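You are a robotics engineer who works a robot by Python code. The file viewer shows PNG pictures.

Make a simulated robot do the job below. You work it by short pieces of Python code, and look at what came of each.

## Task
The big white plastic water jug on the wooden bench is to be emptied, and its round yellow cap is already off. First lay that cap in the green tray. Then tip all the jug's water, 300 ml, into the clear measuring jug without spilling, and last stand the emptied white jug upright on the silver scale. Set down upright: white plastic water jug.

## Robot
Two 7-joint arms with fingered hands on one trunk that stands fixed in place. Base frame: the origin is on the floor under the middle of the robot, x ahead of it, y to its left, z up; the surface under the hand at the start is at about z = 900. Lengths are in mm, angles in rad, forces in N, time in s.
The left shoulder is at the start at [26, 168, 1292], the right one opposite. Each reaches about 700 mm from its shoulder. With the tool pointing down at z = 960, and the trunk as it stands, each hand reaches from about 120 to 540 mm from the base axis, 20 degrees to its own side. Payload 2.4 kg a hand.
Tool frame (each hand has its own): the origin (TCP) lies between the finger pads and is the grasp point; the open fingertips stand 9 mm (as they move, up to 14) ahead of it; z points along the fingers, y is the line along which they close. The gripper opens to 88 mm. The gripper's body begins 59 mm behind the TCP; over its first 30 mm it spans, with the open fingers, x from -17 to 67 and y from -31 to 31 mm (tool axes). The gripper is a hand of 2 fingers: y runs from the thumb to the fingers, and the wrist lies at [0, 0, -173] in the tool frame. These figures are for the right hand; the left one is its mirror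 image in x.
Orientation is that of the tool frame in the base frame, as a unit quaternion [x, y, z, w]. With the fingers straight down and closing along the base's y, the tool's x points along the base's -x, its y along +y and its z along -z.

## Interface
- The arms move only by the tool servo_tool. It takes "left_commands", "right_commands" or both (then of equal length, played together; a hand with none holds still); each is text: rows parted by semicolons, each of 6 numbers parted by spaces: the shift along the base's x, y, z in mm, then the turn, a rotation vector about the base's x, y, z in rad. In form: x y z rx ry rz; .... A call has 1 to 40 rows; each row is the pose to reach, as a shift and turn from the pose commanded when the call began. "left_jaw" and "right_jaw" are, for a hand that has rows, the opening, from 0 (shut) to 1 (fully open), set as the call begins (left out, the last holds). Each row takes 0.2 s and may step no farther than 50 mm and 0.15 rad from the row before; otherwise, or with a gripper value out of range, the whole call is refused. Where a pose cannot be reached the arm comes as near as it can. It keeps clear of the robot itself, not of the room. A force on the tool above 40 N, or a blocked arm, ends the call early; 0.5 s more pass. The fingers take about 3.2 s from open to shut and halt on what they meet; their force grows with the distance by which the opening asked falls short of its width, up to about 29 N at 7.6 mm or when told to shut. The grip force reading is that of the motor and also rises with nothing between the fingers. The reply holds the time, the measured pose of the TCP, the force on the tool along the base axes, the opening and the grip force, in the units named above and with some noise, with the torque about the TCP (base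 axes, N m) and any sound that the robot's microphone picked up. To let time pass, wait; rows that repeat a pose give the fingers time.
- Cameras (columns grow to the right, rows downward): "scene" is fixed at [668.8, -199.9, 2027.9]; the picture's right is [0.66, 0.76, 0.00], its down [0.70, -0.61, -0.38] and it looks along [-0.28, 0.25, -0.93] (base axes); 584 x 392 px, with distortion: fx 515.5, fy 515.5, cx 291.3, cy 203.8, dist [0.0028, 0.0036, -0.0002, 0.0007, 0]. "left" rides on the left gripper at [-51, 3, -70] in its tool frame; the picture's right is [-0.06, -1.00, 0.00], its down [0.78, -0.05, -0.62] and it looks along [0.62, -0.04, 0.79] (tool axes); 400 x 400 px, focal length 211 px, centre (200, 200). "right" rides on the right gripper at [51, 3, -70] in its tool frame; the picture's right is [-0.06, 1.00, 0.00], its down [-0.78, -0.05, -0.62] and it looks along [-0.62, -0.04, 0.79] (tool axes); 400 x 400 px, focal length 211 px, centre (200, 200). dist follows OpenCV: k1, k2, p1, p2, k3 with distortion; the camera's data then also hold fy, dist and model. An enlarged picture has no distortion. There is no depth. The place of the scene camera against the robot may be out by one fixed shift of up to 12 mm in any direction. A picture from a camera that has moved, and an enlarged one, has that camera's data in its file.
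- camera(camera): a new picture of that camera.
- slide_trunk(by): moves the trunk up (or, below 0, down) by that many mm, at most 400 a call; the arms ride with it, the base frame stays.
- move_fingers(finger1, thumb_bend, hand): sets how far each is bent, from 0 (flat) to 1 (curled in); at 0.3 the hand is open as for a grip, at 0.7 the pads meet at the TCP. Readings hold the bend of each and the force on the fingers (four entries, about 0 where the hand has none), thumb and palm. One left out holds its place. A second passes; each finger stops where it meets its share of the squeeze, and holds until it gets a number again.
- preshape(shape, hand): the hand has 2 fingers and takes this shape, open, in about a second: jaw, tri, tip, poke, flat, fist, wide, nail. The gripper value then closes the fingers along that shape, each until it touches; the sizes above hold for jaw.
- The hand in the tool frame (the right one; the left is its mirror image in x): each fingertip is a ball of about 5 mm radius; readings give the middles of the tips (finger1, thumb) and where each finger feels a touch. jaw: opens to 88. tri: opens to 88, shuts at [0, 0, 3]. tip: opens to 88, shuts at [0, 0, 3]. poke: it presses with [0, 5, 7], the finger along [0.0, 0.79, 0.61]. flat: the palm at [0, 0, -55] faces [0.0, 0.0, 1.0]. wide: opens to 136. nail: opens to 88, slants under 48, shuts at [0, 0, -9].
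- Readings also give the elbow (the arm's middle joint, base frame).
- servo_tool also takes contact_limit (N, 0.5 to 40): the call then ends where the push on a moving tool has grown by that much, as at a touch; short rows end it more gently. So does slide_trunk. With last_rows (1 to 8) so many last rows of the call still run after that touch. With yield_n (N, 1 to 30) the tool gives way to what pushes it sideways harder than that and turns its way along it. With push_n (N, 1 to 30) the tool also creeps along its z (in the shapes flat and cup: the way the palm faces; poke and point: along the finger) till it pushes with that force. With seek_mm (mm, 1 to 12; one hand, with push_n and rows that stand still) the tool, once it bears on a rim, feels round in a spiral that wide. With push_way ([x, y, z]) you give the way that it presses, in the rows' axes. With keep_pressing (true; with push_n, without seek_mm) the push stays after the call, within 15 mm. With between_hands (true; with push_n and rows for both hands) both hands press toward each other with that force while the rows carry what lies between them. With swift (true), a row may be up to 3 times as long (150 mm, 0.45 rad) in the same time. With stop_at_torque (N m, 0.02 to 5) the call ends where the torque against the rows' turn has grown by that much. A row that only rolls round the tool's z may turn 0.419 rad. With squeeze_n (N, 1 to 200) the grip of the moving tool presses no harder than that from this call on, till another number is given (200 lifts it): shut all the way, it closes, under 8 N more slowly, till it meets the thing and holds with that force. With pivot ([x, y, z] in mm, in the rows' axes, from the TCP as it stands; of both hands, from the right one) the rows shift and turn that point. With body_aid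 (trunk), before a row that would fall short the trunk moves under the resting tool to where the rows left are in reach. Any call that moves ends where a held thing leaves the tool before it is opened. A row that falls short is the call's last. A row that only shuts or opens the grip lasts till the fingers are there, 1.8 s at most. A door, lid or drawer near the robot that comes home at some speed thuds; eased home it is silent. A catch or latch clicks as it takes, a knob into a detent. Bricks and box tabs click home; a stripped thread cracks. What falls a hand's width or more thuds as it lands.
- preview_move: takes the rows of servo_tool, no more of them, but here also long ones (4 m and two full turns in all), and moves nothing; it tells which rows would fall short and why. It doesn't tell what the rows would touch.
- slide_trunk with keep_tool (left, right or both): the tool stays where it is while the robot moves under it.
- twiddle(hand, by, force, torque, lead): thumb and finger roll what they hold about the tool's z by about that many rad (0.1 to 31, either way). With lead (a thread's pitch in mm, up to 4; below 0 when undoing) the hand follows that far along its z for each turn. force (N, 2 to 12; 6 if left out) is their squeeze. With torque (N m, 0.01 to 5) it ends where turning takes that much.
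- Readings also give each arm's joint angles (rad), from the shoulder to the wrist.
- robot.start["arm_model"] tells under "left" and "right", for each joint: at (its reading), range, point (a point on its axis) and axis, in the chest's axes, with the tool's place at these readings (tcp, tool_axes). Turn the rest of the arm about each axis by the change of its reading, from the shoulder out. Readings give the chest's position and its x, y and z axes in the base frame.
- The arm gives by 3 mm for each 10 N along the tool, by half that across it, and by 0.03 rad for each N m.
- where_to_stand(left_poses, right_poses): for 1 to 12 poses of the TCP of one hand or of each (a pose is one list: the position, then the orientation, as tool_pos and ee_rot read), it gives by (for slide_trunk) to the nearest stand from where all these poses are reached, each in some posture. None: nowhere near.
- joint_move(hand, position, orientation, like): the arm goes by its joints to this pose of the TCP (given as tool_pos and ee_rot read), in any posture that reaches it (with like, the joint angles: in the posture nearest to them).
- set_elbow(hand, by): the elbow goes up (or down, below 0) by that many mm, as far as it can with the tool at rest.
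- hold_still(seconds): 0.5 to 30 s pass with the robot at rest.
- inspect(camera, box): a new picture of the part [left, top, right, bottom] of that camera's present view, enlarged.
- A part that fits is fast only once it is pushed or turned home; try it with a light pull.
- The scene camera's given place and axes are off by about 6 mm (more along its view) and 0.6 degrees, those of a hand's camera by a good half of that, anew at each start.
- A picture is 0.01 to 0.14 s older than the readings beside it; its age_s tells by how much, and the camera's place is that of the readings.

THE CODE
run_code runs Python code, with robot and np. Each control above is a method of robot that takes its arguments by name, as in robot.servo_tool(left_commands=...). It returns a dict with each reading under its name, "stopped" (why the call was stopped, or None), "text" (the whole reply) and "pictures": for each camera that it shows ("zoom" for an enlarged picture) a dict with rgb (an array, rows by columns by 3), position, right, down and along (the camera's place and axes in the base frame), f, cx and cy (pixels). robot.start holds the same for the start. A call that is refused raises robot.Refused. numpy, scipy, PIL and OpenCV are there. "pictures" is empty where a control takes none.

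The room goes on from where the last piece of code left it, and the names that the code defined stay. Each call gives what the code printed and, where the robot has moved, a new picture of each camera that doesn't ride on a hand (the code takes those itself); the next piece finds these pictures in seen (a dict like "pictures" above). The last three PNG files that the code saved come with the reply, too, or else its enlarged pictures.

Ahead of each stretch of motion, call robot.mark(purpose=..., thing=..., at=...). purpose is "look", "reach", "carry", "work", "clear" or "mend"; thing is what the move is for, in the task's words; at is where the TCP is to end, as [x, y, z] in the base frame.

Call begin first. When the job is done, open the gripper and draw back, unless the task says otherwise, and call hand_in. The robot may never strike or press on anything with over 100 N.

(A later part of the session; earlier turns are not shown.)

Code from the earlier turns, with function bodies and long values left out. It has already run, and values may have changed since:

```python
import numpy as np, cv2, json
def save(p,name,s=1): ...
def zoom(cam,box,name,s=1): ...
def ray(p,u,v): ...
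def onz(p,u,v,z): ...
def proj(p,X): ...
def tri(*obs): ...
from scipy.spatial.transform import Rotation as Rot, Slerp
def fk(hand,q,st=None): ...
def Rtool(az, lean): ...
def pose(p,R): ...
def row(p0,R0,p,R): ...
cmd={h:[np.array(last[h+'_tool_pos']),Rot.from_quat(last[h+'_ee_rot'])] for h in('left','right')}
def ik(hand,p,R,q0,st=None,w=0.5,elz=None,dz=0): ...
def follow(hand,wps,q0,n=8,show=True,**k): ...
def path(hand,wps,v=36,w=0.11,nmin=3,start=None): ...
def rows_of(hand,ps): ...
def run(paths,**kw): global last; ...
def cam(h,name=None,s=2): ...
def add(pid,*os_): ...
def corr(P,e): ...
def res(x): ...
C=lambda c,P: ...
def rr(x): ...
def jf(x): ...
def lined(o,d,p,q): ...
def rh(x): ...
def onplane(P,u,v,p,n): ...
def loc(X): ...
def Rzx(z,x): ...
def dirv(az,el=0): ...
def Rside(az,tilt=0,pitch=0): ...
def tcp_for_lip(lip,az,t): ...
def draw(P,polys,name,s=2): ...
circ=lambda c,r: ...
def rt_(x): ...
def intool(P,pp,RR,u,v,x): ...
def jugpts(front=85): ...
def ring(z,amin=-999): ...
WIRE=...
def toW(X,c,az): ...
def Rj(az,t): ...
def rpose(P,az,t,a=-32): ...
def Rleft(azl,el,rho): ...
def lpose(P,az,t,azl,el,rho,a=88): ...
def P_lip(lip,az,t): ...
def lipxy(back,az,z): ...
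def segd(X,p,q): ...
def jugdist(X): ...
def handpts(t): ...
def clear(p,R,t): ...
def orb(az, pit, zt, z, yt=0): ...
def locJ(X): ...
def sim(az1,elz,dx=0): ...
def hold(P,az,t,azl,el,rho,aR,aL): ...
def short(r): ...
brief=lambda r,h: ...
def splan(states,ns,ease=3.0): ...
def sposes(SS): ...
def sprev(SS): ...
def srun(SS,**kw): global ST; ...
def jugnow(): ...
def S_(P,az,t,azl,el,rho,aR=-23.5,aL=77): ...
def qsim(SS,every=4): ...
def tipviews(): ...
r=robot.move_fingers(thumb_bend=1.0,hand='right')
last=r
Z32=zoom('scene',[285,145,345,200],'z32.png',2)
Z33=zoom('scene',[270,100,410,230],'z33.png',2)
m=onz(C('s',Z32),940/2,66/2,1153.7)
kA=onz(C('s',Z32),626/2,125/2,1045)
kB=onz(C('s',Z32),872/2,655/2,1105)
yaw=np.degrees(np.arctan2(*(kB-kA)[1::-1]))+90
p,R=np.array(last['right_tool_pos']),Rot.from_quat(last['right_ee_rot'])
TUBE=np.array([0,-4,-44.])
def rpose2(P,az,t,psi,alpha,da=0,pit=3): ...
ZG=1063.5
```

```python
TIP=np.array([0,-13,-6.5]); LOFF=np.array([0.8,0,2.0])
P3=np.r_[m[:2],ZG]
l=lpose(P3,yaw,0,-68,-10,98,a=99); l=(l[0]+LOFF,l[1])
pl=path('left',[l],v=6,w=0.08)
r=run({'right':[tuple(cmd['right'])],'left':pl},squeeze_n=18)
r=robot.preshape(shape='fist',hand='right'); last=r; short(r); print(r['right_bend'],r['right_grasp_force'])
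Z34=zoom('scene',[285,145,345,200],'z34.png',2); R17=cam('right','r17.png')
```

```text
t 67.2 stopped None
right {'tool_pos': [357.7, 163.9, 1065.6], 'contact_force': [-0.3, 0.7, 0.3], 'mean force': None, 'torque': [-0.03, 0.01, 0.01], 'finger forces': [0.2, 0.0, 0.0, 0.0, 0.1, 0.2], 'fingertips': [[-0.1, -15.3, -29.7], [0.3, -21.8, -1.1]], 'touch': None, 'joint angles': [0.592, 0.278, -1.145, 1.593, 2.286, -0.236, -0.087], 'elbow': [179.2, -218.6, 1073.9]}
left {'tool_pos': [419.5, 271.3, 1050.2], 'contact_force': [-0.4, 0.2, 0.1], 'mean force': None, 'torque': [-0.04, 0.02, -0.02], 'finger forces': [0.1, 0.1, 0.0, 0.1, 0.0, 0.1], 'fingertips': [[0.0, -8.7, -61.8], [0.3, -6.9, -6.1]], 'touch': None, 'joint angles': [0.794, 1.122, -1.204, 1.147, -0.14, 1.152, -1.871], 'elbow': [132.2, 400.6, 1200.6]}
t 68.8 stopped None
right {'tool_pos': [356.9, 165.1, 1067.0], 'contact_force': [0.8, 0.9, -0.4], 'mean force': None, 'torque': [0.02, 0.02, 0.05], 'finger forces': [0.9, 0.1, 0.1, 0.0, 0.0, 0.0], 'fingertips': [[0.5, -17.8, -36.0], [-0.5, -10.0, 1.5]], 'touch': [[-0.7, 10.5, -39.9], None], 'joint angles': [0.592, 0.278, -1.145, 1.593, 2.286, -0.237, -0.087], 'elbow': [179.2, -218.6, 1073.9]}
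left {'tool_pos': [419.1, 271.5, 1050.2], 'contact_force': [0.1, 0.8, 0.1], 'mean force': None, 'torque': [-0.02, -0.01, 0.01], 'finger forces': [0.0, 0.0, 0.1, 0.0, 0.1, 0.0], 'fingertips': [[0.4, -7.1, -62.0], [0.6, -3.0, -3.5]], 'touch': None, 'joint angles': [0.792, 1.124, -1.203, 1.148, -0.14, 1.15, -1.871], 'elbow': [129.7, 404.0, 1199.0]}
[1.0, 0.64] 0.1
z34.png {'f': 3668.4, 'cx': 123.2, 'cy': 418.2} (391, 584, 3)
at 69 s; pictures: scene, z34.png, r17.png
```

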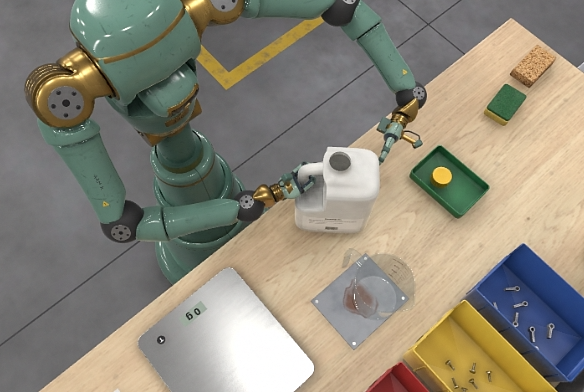

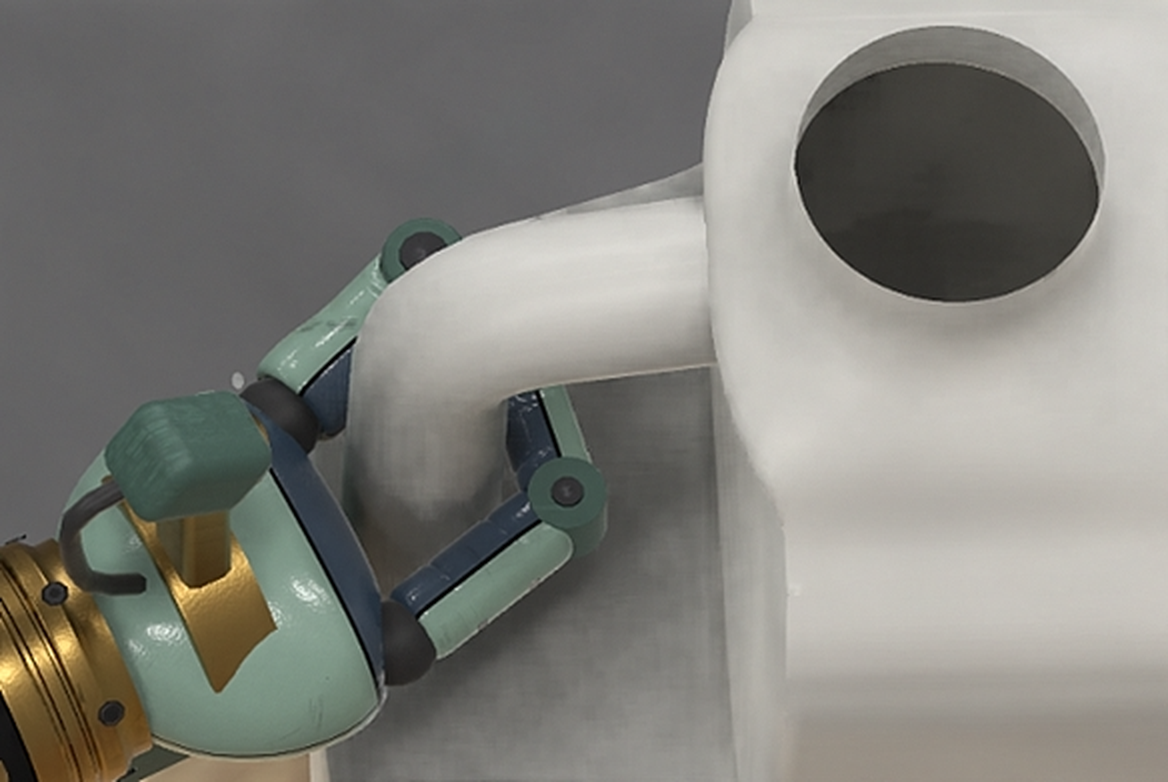

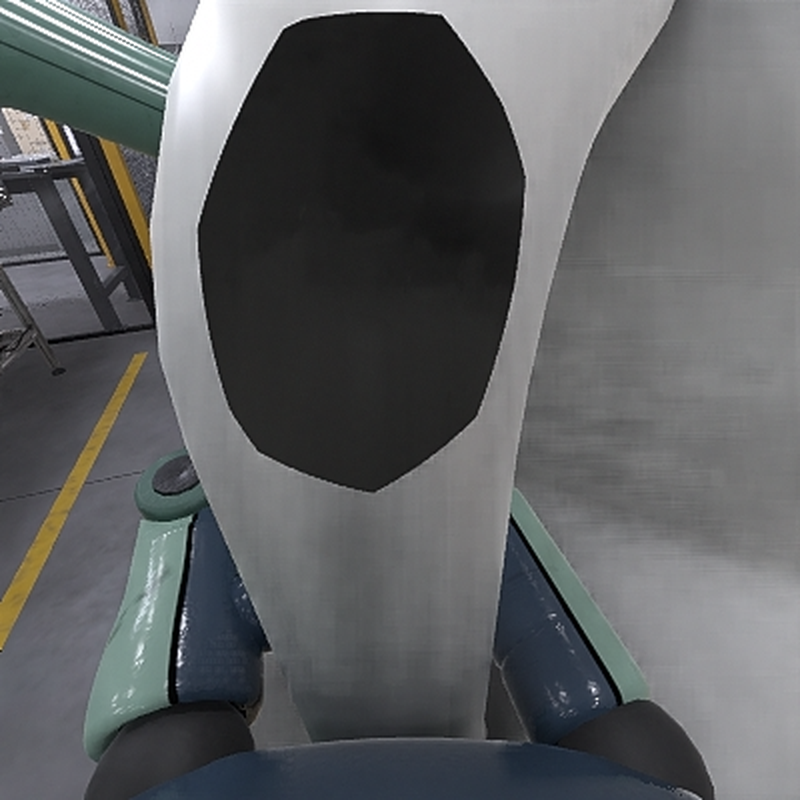

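```python
m=onz(C('s',Z34),950/2,165/2,1153.7); p,R=np.array(last['right_tool_pos']),Rot.from_quat(last['right_ee_rot'])
tb=p+R.apply([0,-2,-43]); yaw=np.degrees(np.arctan2(*(m-tb)[1::-1])); print(m,tb,yaw,np.linalg.norm((m-tb)[:2]))
P3=np.r_[m[:2],ZG]
l=lpose(P3,yaw,0,-80,-10,98,a=101); l=(l[0]+LOFF,l[1])
pl=path('left',[l],v=6,w=0.08)
print([round((p_+R_.apply(TIP)-P3)@dirv(yaw)) for p_,R_ in pl])
print(robot.preview_move(left_commands=rows_of('left',pl))['text'])
r=run({'left':pl},squeeze_n=200); print(r['right_bend'],r['right_grasp_force'])
Z35=zoom('scene',[270,110,410,240],'z35.png',2); R18=cam('right','r18.png'); L19=cam('left','l19.png')
draw(C('s',Z35),[(toW(WIRE,m*[1,1,0],yaw),(255,0,0))],'z35.png')
```

```text
[ 385.636  178.95  1153.7  ] [ 344.229  124.01  1064.976] 52.99599568101133 68.79599288517569
[98, 98, 99, 99, 100, 101, 101, 101, 101]
every row is in reach
left fingertips at the last pose, as now bent (base frame): [[436.0, 314.0, 1069.0], [446.0, 258.0, 1058.0]]
t 71.3 stopped None
right {'tool_pos': [357.6, 163.7, 1067.0], 'contact_force': [-0.9, 1.5, 0.8], 'mean force': None, 'torque': [-0.03, 0.02, 0.03], 'finger forces': [77.2, 0.0, 0.0, 0.0, 7.4, 0.0], 'fingertips': [[-0.3, -14.4, -45.0], [-0.2, 0.3, -5.3]], 'touch': [[0.8, -15.6, -46.3], [2.9, 3.2, 0.6]], 'joint angles': [0.593, 0.278, -1.148, 1.595, 2.286, -0.232, -0.086], 'elbow': [179.2, -218.6, 1073.9]}
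left {'tool_pos': [446.1, 255.9, 1052.0], 'contact_force': [0.1, 1.1, -0.2], 'mean force': None, 'torque': [-0.01, 0.01, 0.04], 'finger forces': [0.0, 0.1, 0.0, 0.0, 0.0, 0.1], 'fingertips': [[-0.3, -7.5, -62.0], [-0.1, -8.4, -4.9]], 'touch': None, 'joint angles': [0.983, 0.838, -1.255, 0.682, -0.302, 1.52, -1.836], 'elbow': [194.7, 351.2, 1186.6]}
[1.0, 0.7] 0.0
z35.png {'f': 1552.3, 'cx': 145.4, 'cy': 282.4} (391, 584, 3)
at 71 s; pictures: scene, r18.png, l19.png, z35.png
```

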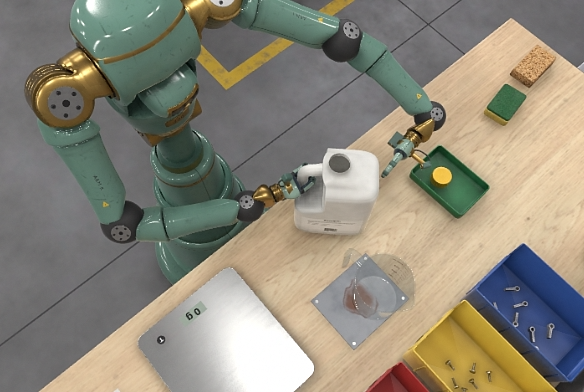

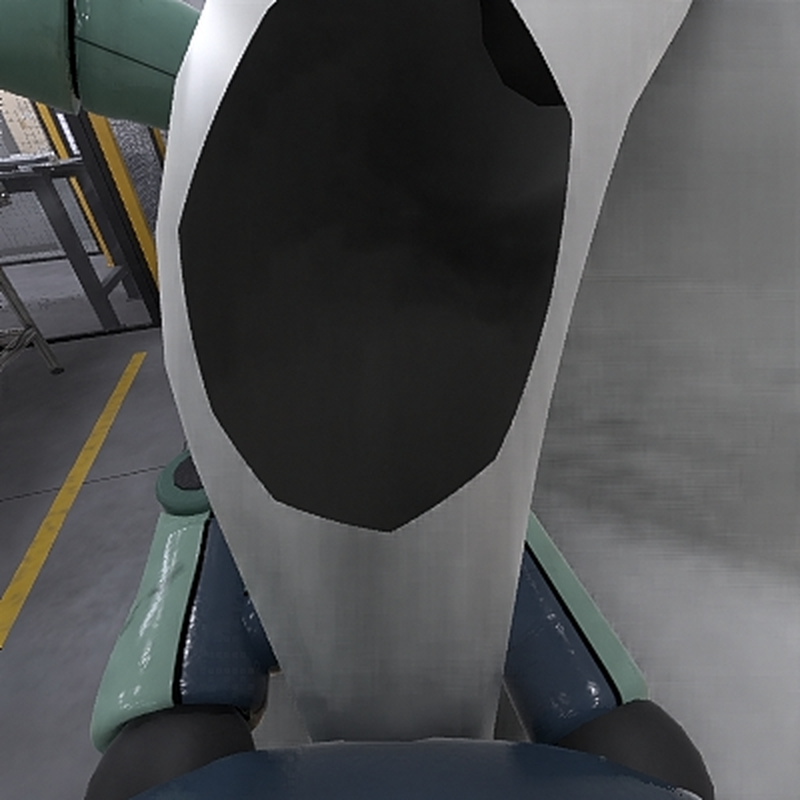

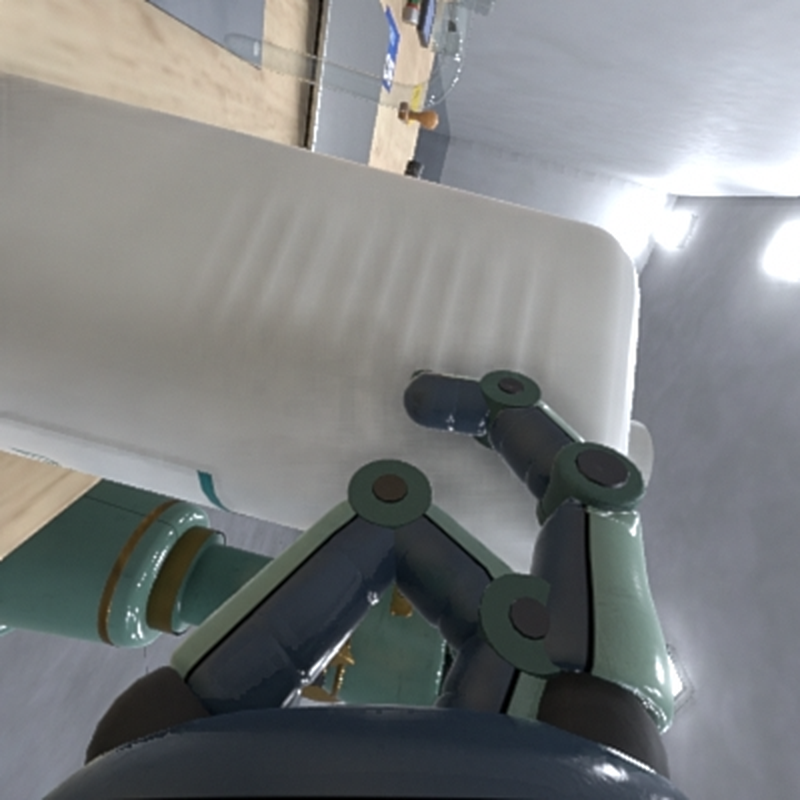

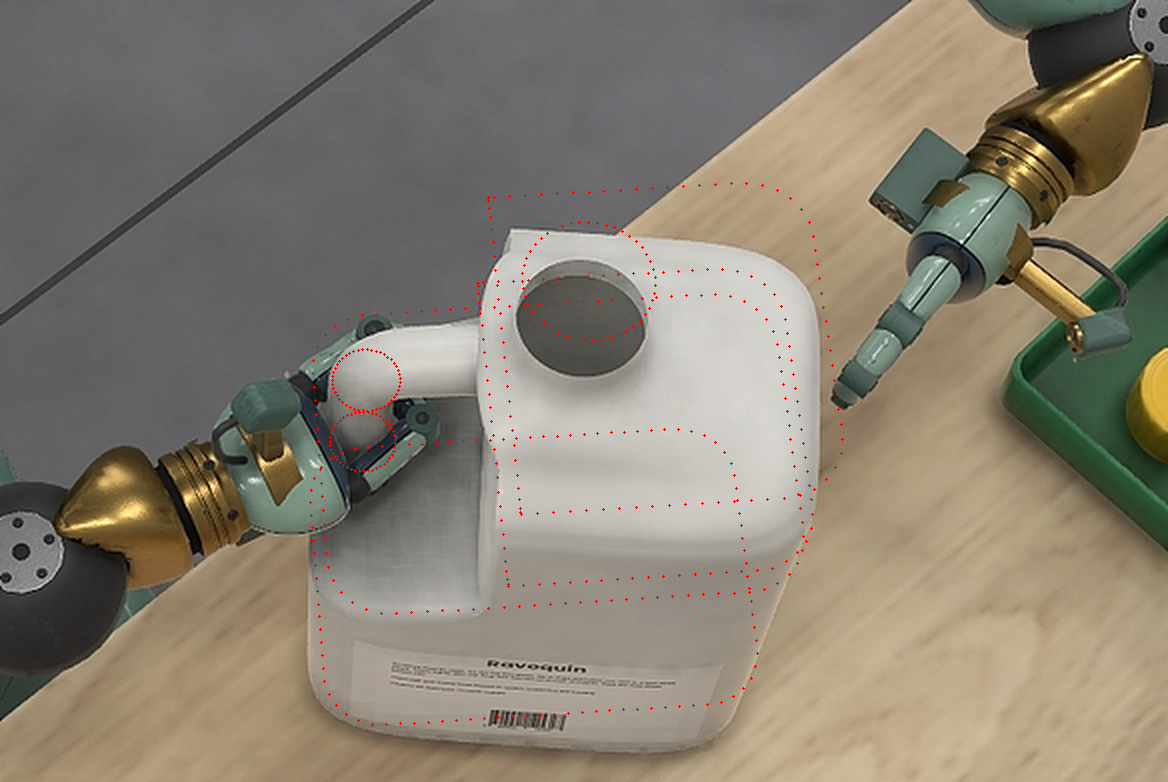

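```python
m=onz(C('s',Z35),582/2,319/2,1153.7); kA=onz(C('s',Z35),511/2,230/2,1107); kB=onz(C('s',Z35),486/2,610/2,1045)
p,R=np.array(last['right_tool_pos']),Rot.from_quat(last['right_ee_rot'])
yaw=np.degrees(np.arctan2(*(kB-kA)[1::-1]))+90; print(m,kA,kB,yaw, 'tube in tool',R.inv().apply(toW([-70,0,1064],m*[1,1,0],yaw)-p))
b1,b2=onz(C('s',Z35),420/2,741/2,904),onz(C('s',Z35),640/2,751/2,904); print('base yaw',np.degrees(np.arctan2(*(b2-b1)[1::-1])))
draw(C('s',Z35),[(toW(WIRE,m*[1,1,0],yaw),(255,0,0))],'z35.png')
TUBE=np.array([0,-1,-44.5])
def rpose2(P,az,t,psi,alpha,da=0,pit=3):
    J=Rj(az,t); Rr=J*Rzx(dirv(psi,pit),[0,0,1])*Rot.from_euler('z',alpha,degrees=True); return (np.array(P)+J.apply([-70+da,0,0])-Rr.apply(TUBE),Rr)
for az in (72,82,90):
    ks=[(np.r_[m[:2],ZG],yaw,0),(np.array([425,168,1105]),(az+yaw)/2,45),(P_lip(lipxy(27,az-6,1125),az-6,72),az-6,72),(P_lip(lipxy(20,az,1082),az,120),az,120),(P_lip(lipxy(20,az,1076),az,145),az,145),(P_lip(lipxy(20,az,1076),az,165),az,165)]
    print(az); follow('right',[cmd['right']]+[rpose2(*k,32,10 if k[2] else 0) for k in ks],last['right_joint angles'],n=12)
    follow('left',[cmd['left']]+[lpose(*k,k[1]-180+50,-10,98) for k in ks],last['left_joint angles'])
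```

```text
[ 394.325  168.038 1153.7  ] [ 339.213  191.902 1107.   ] [ 420.83   111.493 1045.   ] 45.427258345759746 tube in tool [ -0.781  -0.529 -47.273]
base yaw 46.46768109793783
72
[ 355.847  161.328 1065.829] e0.0 [ 0.59  0.28 -1.13  1.57  2.3  -0.3  -0.1 ] el [ 177. -218. 1074.] wr [ 314.   -8. 1057.]
[ 396.068  148.389 1122.589] e0.0 [ 0.6   0.13 -0.94  1.3   2.79 -0.7   0.33] el [ 186. -182. 1075.] wr [ 366.   -8. 1052.]
[ 483.269  122.999 1139.372] e0.0 [ 0.78 -0.04 -0.76  0.78  2.86 -0.99  0.75] el [ 224. -137. 1111.] wr [ 438.  -20. 1050.]
[ 529.13    94.259 1163.884] e0.0 [ 0.7   0.02 -0.66  1.09  2.86 -0.5   1.57] el [ 211. -155. 1096.] wr [ 429.  -30. 1090.]
[ 566.888   81.991 1173.198] e0.0 [ 0.8   0.07 -0.74  1.14  2.86 -0.17  2.06] el [ 230. -169. 1115.] wr [ 441.  -34. 1129.]
[ 599.347   71.444 1172.36 ] e0.0 [ 1.    0.15 -0.97  1.06  2.86 -0.01  2.63] el [ 258. -186. 1156.] wr [ 464.  -41. 1158.]
[ 454.677  226.407 1049.693] e0.0 [ 1.03  0.72 -1.28  0.58 -0.34  1.58 -1.84] el [ 215.  327. 1182.] wr [ 434.  394. 1080.]
[ 470.323  238.677 1091.193] e0.0 [ 1.    0.97 -1.23  1.01 -0.27  1.19 -1.7 ] el [ 175.  376. 1202.] wr [ 411.  398. 1121.]
[ 536.73   225.868 1103.292] e0.0 [ 1.12  0.75 -1.24  0.71 -0.3   1.16 -1.64] el [ 220.  334. 1203.] wr [ 458.  377. 1133.]
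[ 554.239  207.776 1131.48 ] e0.0 [ 1.15  0.81 -1.25  0.93 -0.32  0.9  -1.53] el [ 214.  346. 1213.] wr [ 460.  350. 1162.]
[ 585.701  197.553 1148.126] e0.0 [ 1.26  0.65 -1.27  0.65 -0.34  1.01 -1.51] el [ 246.  310. 1224.] wr [ 491.  340. 1178.]
[ 615.634  187.828 1154.755] e7.9 [ 1.35  0.4  -1.28  0.21 -0.35  1.17 -1.56] el [ 278.  250. 1238.] wr [ 512.  326. 1187.]
82
[ 355.847  161.328 1065.829] e0.0 [ 0.59  0.28 -1.13  1.57  2.3  -0.3  -0.1 ] el [ 177. -218. 1074.] wr [ 314.   -8. 1057.]
[ 397.887  145.942 1122.589] e0.0 [ 0.66  0.13 -0.97  1.22  2.81 -0.81  0.38] el [ 198. -181. 1085.] wr [ 381.  -12. 1052.]
[ 481.456  100.718 1139.372] e0.0 [ 0.89 -0.04 -0.81  0.58  2.86 -1.25  0.88] el [ 242. -138. 1133.] wr [ 461.  -47. 1050.]
[ 531.611   80.378 1163.884] e0.0 [ 0.81  0.08 -0.74  0.95  2.86 -0.71  1.74] el [ 231. -171. 1117.] wr [ 454.  -58. 1090.]
[ 570.926   74.853 1173.198] e0.0 [ 0.92  0.13 -0.85  0.99  2.86 -0.41  2.25] el [ 248. -183. 1140.] wr [ 467.  -60. 1129.]
[ 604.723   70.103 1172.36 ] e0.0 [ 1.11  0.15 -1.06  0.86  2.86 -0.31  2.75] el [ 271. -183. 1179.] wr [ 490.  -64. 1158.]
[ 454.677  226.407 1049.693] e0.0 [ 1.03  0.72 -1.28  0.58 -0.34  1.58 -1.84] el [ 215.  327. 1182.] wr [ 434.  394. 1080.]
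[ 463.99   242.358 1091.193] e0.0 [ 0.94  1.05 -1.21  1.16 -0.22  1.04 -1.7 ] el [ 155.  390. 1205.] wr [ 391.  396. 1121.]
[ 516.242  211.308 1103.292] e0.0 [ 0.99  0.98 -1.21  1.24 -0.24  0.69 -1.62] el [ 172.  377. 1202.] wr [ 412.  347. 1133.]
[ 536.627  196.531 1131.48 ] e0.0 [ 1.07  0.98 -1.26  1.34 -0.27  0.49 -1.5 ] el [ 179.  377. 1214.] wr [ 418.  321. 1162.]
[ 569.386  191.927 1148.126] e0.0 [ 1.18  0.86 -1.3   1.15 -0.31  0.56 -1.44] el [ 207.  357. 1222.] wr [ 451.  316. 1178.]
[ 600.554  187.547 1154.755] e0.0 [ 1.25  0.72 -1.32  0.91 -0.32  0.66 -1.43] el [ 235.  327. 1225.] wr [ 482.  312. 1185.]
90
[ 355.847  161.328 1065.829] e0.0 [ 0.59  0.28 -1.13  1.57  2.3  -0.3  -0.1 ] el [ 177. -218. 1074.] wr [ 314.   -8. 1057.]
[ 399.492  144.104 1122.589] e0.0 [ 0.71  0.12 -0.99  1.15  2.82 -0.9   0.42] el [ 208. -178. 1093.] wr [ 394.  -15. 1052.]
[ 482.813   82.877 1139.372] e4.5 [ 1.03 -0.12 -0.8   0.21  2.82 -1.55  0.94] el [ 260. -116. 1168.] wr [ 478.  -67. 1053.]
[ 535.311   69.716 1163.884] e12.4 [ 1.16 -0.17 -0.73  0.03  2.86 -1.34  1.74] el [ 272. -105. 1200.] wr [ 492.  -76. 1082.]
[ 575.012   69.716 1173.198] e14.7 [ 1.24 -0.16 -0.82  0.03  2.86 -1.09  2.22] el [ 278. -105. 1220.] wr [ 508.  -78. 1121.]
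[ 609.141   69.716 1172.36 ] e4.2 [ 1.31 -0.16 -1.01  0.03  2.86 -0.9   2.68] el [ 282. -102. 1235.] wr [ 519.  -78. 1156.]
[ 454.677  226.407 1049.693] e0.0 [ 1.03  0.72 -1.28  0.58 -0.34  1.58 -1.84] el [ 215.  327. 1182.] wr [ 434.  394. 1080.]
[ 458.708  244.897 1091.193] e0.0 [ 0.89  1.11 -1.19  1.27 -0.18  0.93 -1.72] el [ 140.  399. 1209.] wr [ 375.  394. 1121.]
[ 501.87   197.232 1103.292] e0.0 [ 0.9   1.06 -1.18  1.51 -0.16  0.38 -1.66] el [ 149.  392. 1203.] wr [ 379.  318. 1133.]
[ 524.113  185.436 1131.48 ] e0.0 [ 1.04  1.04 -1.28  1.57 -0.19  0.19 -1.55] el [ 164.  389. 1217.] wr [ 389.  293. 1162.]
[ 557.194  185.436 1148.126] e0.0 [ 1.19  0.96 -1.38  1.41 -0.21  0.25 -1.47] el [ 190.  374. 1228.] wr [ 422.  293. 1178.]
[ 588.667  185.436 1154.755] e0.0 [ 1.26  0.85 -1.41  1.2  -0.22  0.34 -1.45] el [ 214.  353. 1231.] wr [ 454.  293. 1185.]
at 71 s; pictures: z35.png
```

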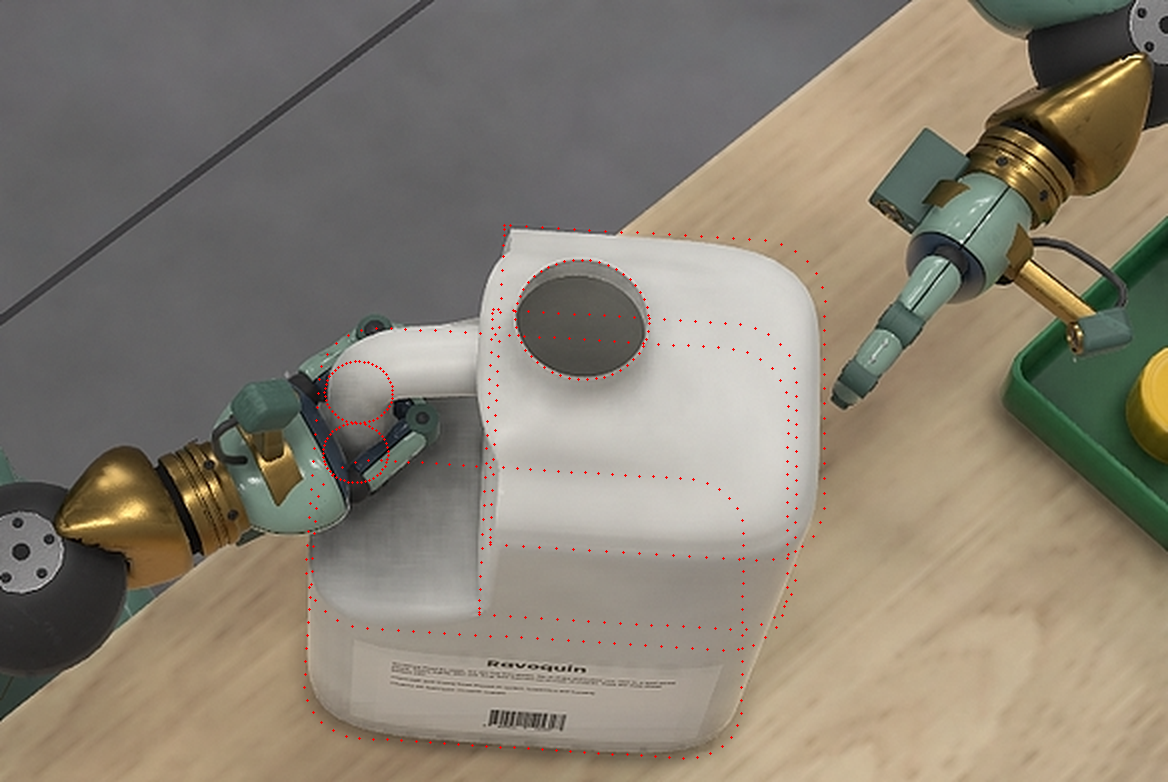

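```python
yaw=46.0; TUBE=np.array([0,-0.5,-46.5]); PSI=30.5; LB,LC=9.0,1.0
def hold(P,az,t,gam,el,rho,da,aL,alpha):
    RL=Rleft(az-180+gam,el,rho)
    return rpose2(P,az,t,PSI,alpha,da),(np.array(P)+Rj(az,t).apply([aL,LB,LC])-RL.apply(TIP),RL)
tb=cmd['right'][0]+cmd['right'][1].apply(TUBE); P4=tb+70*dirv(yaw); print(P4,m)
ZG=1064.5; MH=1153.7-ZG
ST=np.r_[P4,yaw,0,51,-10,98,3.5,82,0]
hs=hold(ST[:3],*ST[3:]); h0=hold(P4,yaw,0,51,-10,98,0,95,0)
robot.mark(purpose='reach',thing='white plastic water jug',at=[float(x) for x in hs[1][0].round()])
pl=path('left',[h0[1],hs[1]],v=6); pr=path('right',[hs[0]],v=3); pr=[tuple(cmd['right'])]*(len(pl)-len(pr))+pr
r=run({'right':pr,'left':pl})
L20=cam('left','l20.png')
```

```text
[ 393.007  170.4   1063.566] [ 394.325  168.038 1153.7  ]
t 73.4 stopped None
right {'tool_pos': [355.7, 164.5, 1066.9], 'contact_force': [-10.4, -10.9, 4.3], 'mean force': None, 'torque': [-0.14, 0.0, -0.23], 'finger forces': [79.0, 0.1, 0.1, 0.0, 10.4, 6.9], 'fingertips': [[0.3, -13.8, -47.6], [0.2, 1.0, -8.4]], 'touch': [[0.1, -14.8, -47.2], [2.8, 5.3, -4.5]], 'joint angles': [0.597, 0.279, -1.148, 1.588, 2.286, -0.255, -0.08], 'elbow': [180.2, -217.0, 1076.0]}
left {'tool_pos': [442.9, 237.6, 1054.5], 'contact_force': [12.3, 14.5, 5.8], 'mean force': None, 'torque': [-0.03, 0.09, -0.04], 'finger forces': [0.0, 0.1, 0.0, 0.1, 20.0, 0.1], 'fingertips': [[-0.1, -7.1, -62.4], [-0.2, -3.2, -6.0]], 'touch': [None, [2.6, -4.4, -1.0]], 'joint angles': [0.983, 0.85, -1.255, 0.775, -0.318, 1.478, -1.82], 'elbow': [192.8, 351.2, 1186.7]}
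at 73 s; pictures: scene, l20.png
```

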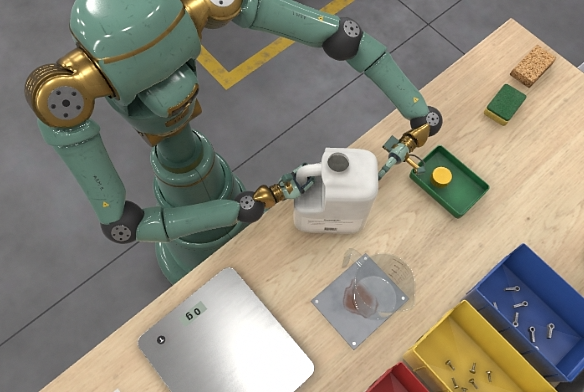

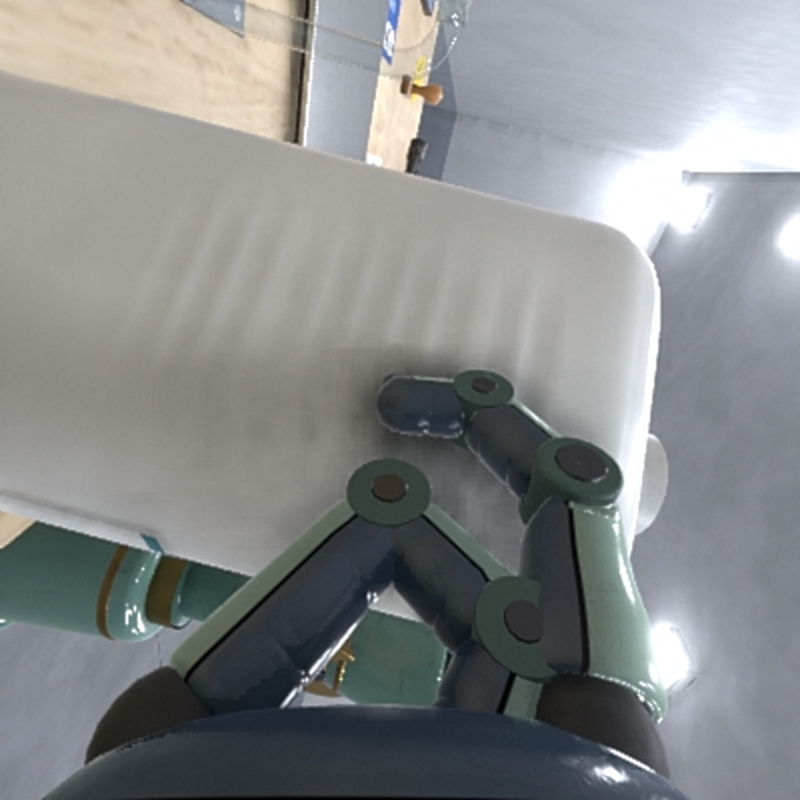

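```python
TIP0=TIP.copy(); TIP=np.array([0,-6,-6.5])
def S_(P,az,t,gam=50,alpha=0,el=-10,rho=98,da=3.5,aL=83.5): return np.r_[P,az,t,gam,el,rho,da,aL,alpha]
SS=splan([S_(P4+[1,0,22],47,3),S_([425,165,1106],58,50,alpha=6)],[4,11])
print(sprev(SS)); ps=sposes(SS)
for i,w in enumerate((0.7,0.4,0.15)): p_,R_=ps['left'][i]; ps['left'][i]=(p_+R_.apply(TIP-TIP0)*w,R_)
robot.mark(purpose='carry',thing='white plastic water jug',at=[485,118,1140])
r=run(ps); ST=SS[-1].copy()
def jugW(s_): return s_[:3]+Rj(s_[3],s_[4]).apply(WIRE-[0,0,ZG])
Z36=zoom('scene',[260,110,460,290],'z36.png',2); draw(C('s',Z36),[(jugW(ST),(255,0,0))],'z36.png')
R19=cam('right','r19.png'); L21=cam('left','l21.png')
```

```text
every row is in reach
t 76.9 stopped None
right {'tool_pos': [398.8, 148.0, 1123.6], 'contact_force': [-5.4, -10.5, -3.6], 'mean force': None, 'torque': [-0.3, -0.18, -0.2], 'finger forces': [114.3, 0.1, 0.0, 0.0, 12.3, 10.5], 'fingertips': [[-0.4, -12.3, -46.2], [-0.5, 1.7, -8.4]], 'touch': [[-0.2, -15.6, -46.7], [2.8, 6.5, -4.0]], 'joint angles': [0.456, 0.035, -0.707, 1.353, 2.436, -0.709, 0.522], 'elbow': [159.6, -162.6, 1054.0]}
left {'tool_pos': [465.3, 237.8, 1107.9], 'contact_force': [4.8, 12.1, -1.4], 'mean force': None, 'torque': [0.03, 0.0, -0.03], 'finger forces': [0.1, 0.0, 0.0, 0.0, 12.9, 0.0], 'fingertips': [[0.8, -5.9, -62.5], [0.0, 5.6, -7.1]], 'touch': [None, [3.4, 4.2, -2.3]], 'joint angles': [1.052, 1.025, -1.283, 1.105, -0.241, 1.155, -1.674], 'elbow': [170.0, 385.3, 1214.7]}
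z36.png {'f': 1121.2, 'cx': 142.7, 'cy': 203.9} (391, 584, 3)
at 77 s; pictures: scene, z36.png, r19.png, l21.png
```

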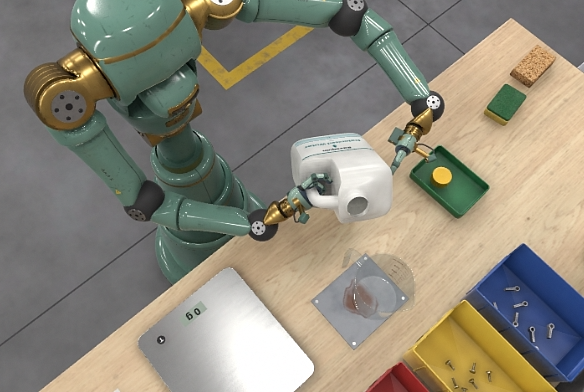

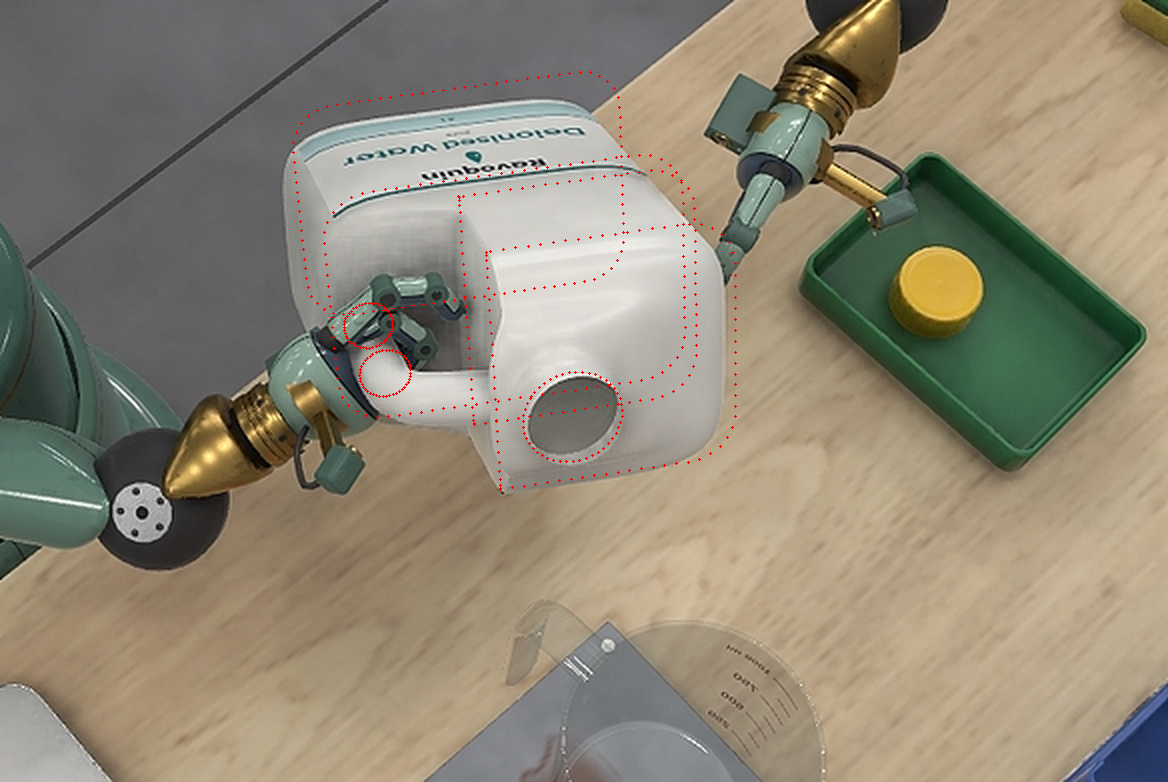

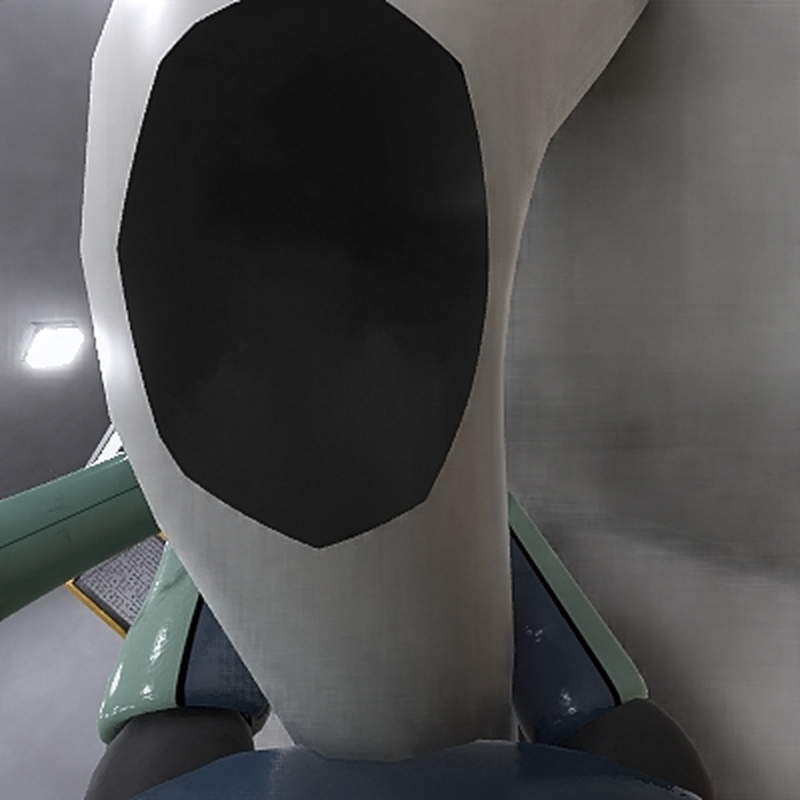

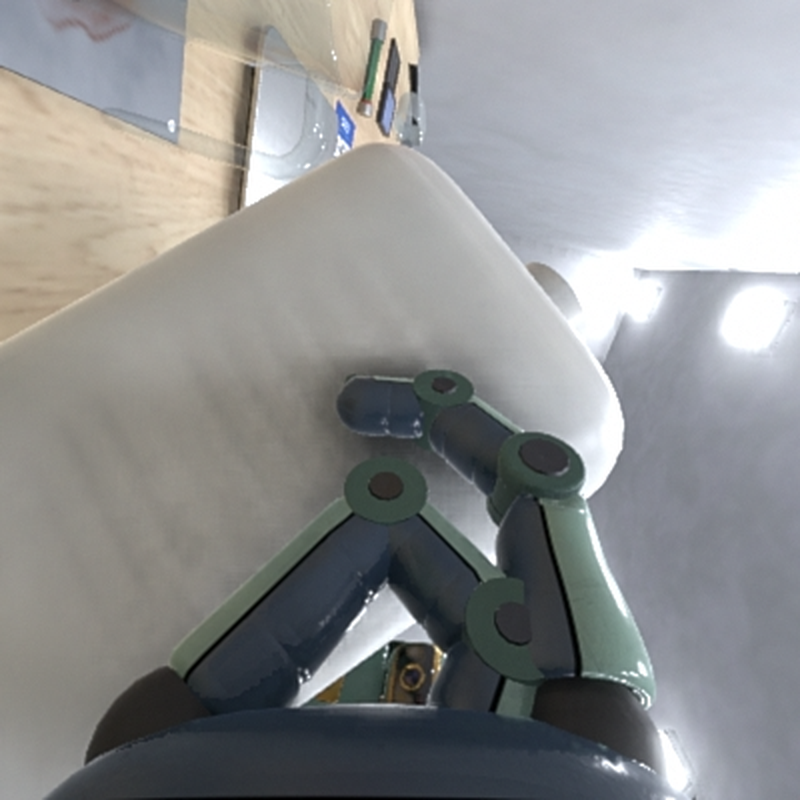

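```python
robot.mark(purpose='mend',thing='white plastic water jug',at=[float(x) for x in cmd['right'][0].round()])
r=run({'right':[tuple(cmd['right'])]},squeeze_n=10); print(r['right_shape'],r['right_bend'],r['right_grasp_force'])
```

```text
t 77.7 stopped None
right {'tool_pos': [398.9, 148.1, 1123.6], 'contact_force': [-6.4, -11.5, -3.6], 'mean force': [-5.58, -10.76, -3.67], 'torque': [-0.27, -0.16, -0.17], 'finger forces': [114.9, 0.0, 0.0, 0.0, 11.7, 10.3], 'fingertips': [[-0.4, -12.3, -46.2], [-0.5, 1.7, -8.4]], 'touch': [[-0.1, -15.2, -46.7], [2.9, 7.2, -3.9]], 'joint angles': [0.456, 0.033, -0.707, 1.353, 2.436, -0.709, 0.52], 'elbow': [159.6, -162.6, 1054.0]}
left {'tool_pos': [465.2, 237.7, 1107.9], 'contact_force': [6.6, 9.6, -2.9], 'mean force': [5.38, 11.44, -2.05], 'torque': [-0.06, 0.0, -0.03], 'finger forces': [0.0, 0.0, 0.0, 0.2, 11.8, 0.0], 'fingertips': [[0.8, -5.9, -62.5], [0.0, 4.6, -6.9]], 'touch': [None, [3.1, 2.6, -2.7]], 'joint angles': [1.051, 1.025, -1.283, 1.105, -0.241, 1.155, -1.674], 'elbow': [170.0, 385.3, 1214.7]}
fist [1.0, 0.77] 0.1
at 78 s; pictures: scene
```

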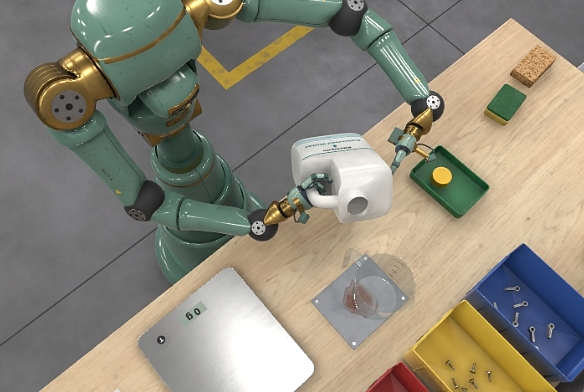

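```python
ST[9]=78.5
hs=hold(ST[:3],*ST[3:])
r=run({'right':[hs[0]],'left':[hs[1]]},squeeze_n=200)
r=robot.move_fingers(finger1=1.0,hand='right'); last=r; short(r); print(r['right_shape'],r['right_bend'],r['right_grasp_force'])
Z37=zoom('scene',[260,110,460,290],'z37.png',2); draw(C('s',Z37),[(jugW(ST),(255,0,0))],'z37.png')
R20=cam('right','r20.png'); L22=cam('left','l22.png')
```

```text
t 78.4 stopped None
right {'tool_pos': [398.5, 144.6, 1121.3], 'contact_force': [-9.5, -17.5, -4.4], 'mean force': None, 'torque': [-0.37, -0.17, -0.13], 'finger forces': [109.4, 0.1, 0.0, 0.1, 15.9, 12.9], 'fingertips': [[-0.4, -12.3, -46.2], [-0.5, 1.7, -8.4]], 'touch': [[0.2, -14.6, -47.0], [3.1, 7.1, -3.8]], 'joint angles': [0.452, 0.04, -0.709, 1.36, 2.436, -0.709, 0.525], 'elbow': [157.7, -161.8, 1056.2]}
left {'tool_pos': [464.6, 235.2, 1108.2], 'contact_force': [10.5, 17.0, -1.3], 'mean force': None, 'torque': [0.0, -0.02, -0.09], 'finger forces': [0.1, 0.0, 0.1, 0.0, 19.5, 0.0], 'fingertips': [[0.8, -5.9, -62.5], [-0.3, 4.6, -8.0]], 'touch': [None, [3.0, 3.5, -2.9]], 'joint angles': [1.045, 1.038, -1.279, 1.136, -0.239, 1.134, -1.672], 'elbow': [166.3, 387.7, 1217.1]}
t 79.7 stopped None
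right {'tool_pos': [398.4, 145.5, 1123.2], 'contact_force': [-12.8, -21.8, -0.1], 'mean force': [-12.9, -20.1, 0.02], 'torque': [-0.27, 0.03, -0.01], 'finger forces': [0.5, 0.1, 0.0, 0.0, 23.0, 3.9], 'fingertips': [[-0.4, -9.4, -18.0], [-0.3, 1.0, -2.9]], 'touch': [[-2.5, 15.8, -51.1], [1.0, 4.2, 1.9]], 'joint angles': [0.45, 0.044, -0.707, 1.363, 2.44, -0.712, 0.531], 'elbow': [158.0, -164.1, 1052.5]}
left {'tool_pos': [464.6, 238.4, 1107.6], 'contact_force': [14.7, 21.9, -2.7], 'mean force': [12.74, 20.04, -2.91], 'torque': [-0.05, -0.1, -0.17], 'finger forces': [0.1, 0.0, 0.0, 0.0, 26.1, 0.0], 'fingertips': [[0.8, -5.9, -62.5], [-0.5, 5.1, -8.3]], 'touch': [None, [3.6, 6.1, -2.5]], 'joint angles': [1.045, 1.037, -1.279, 1.126, -0.237, 1.141, -1.674], 'elbow': [168.7, 389.9, 1214.4]}
fingers [0.9, 0.78] 14.0
z37.png {'f': 1121.2, 'cx': 142.7, 'cy': 203.9} (391, 584, 3)
at 80 s; pictures: scene, z37.png, r20.png, l22.png
```

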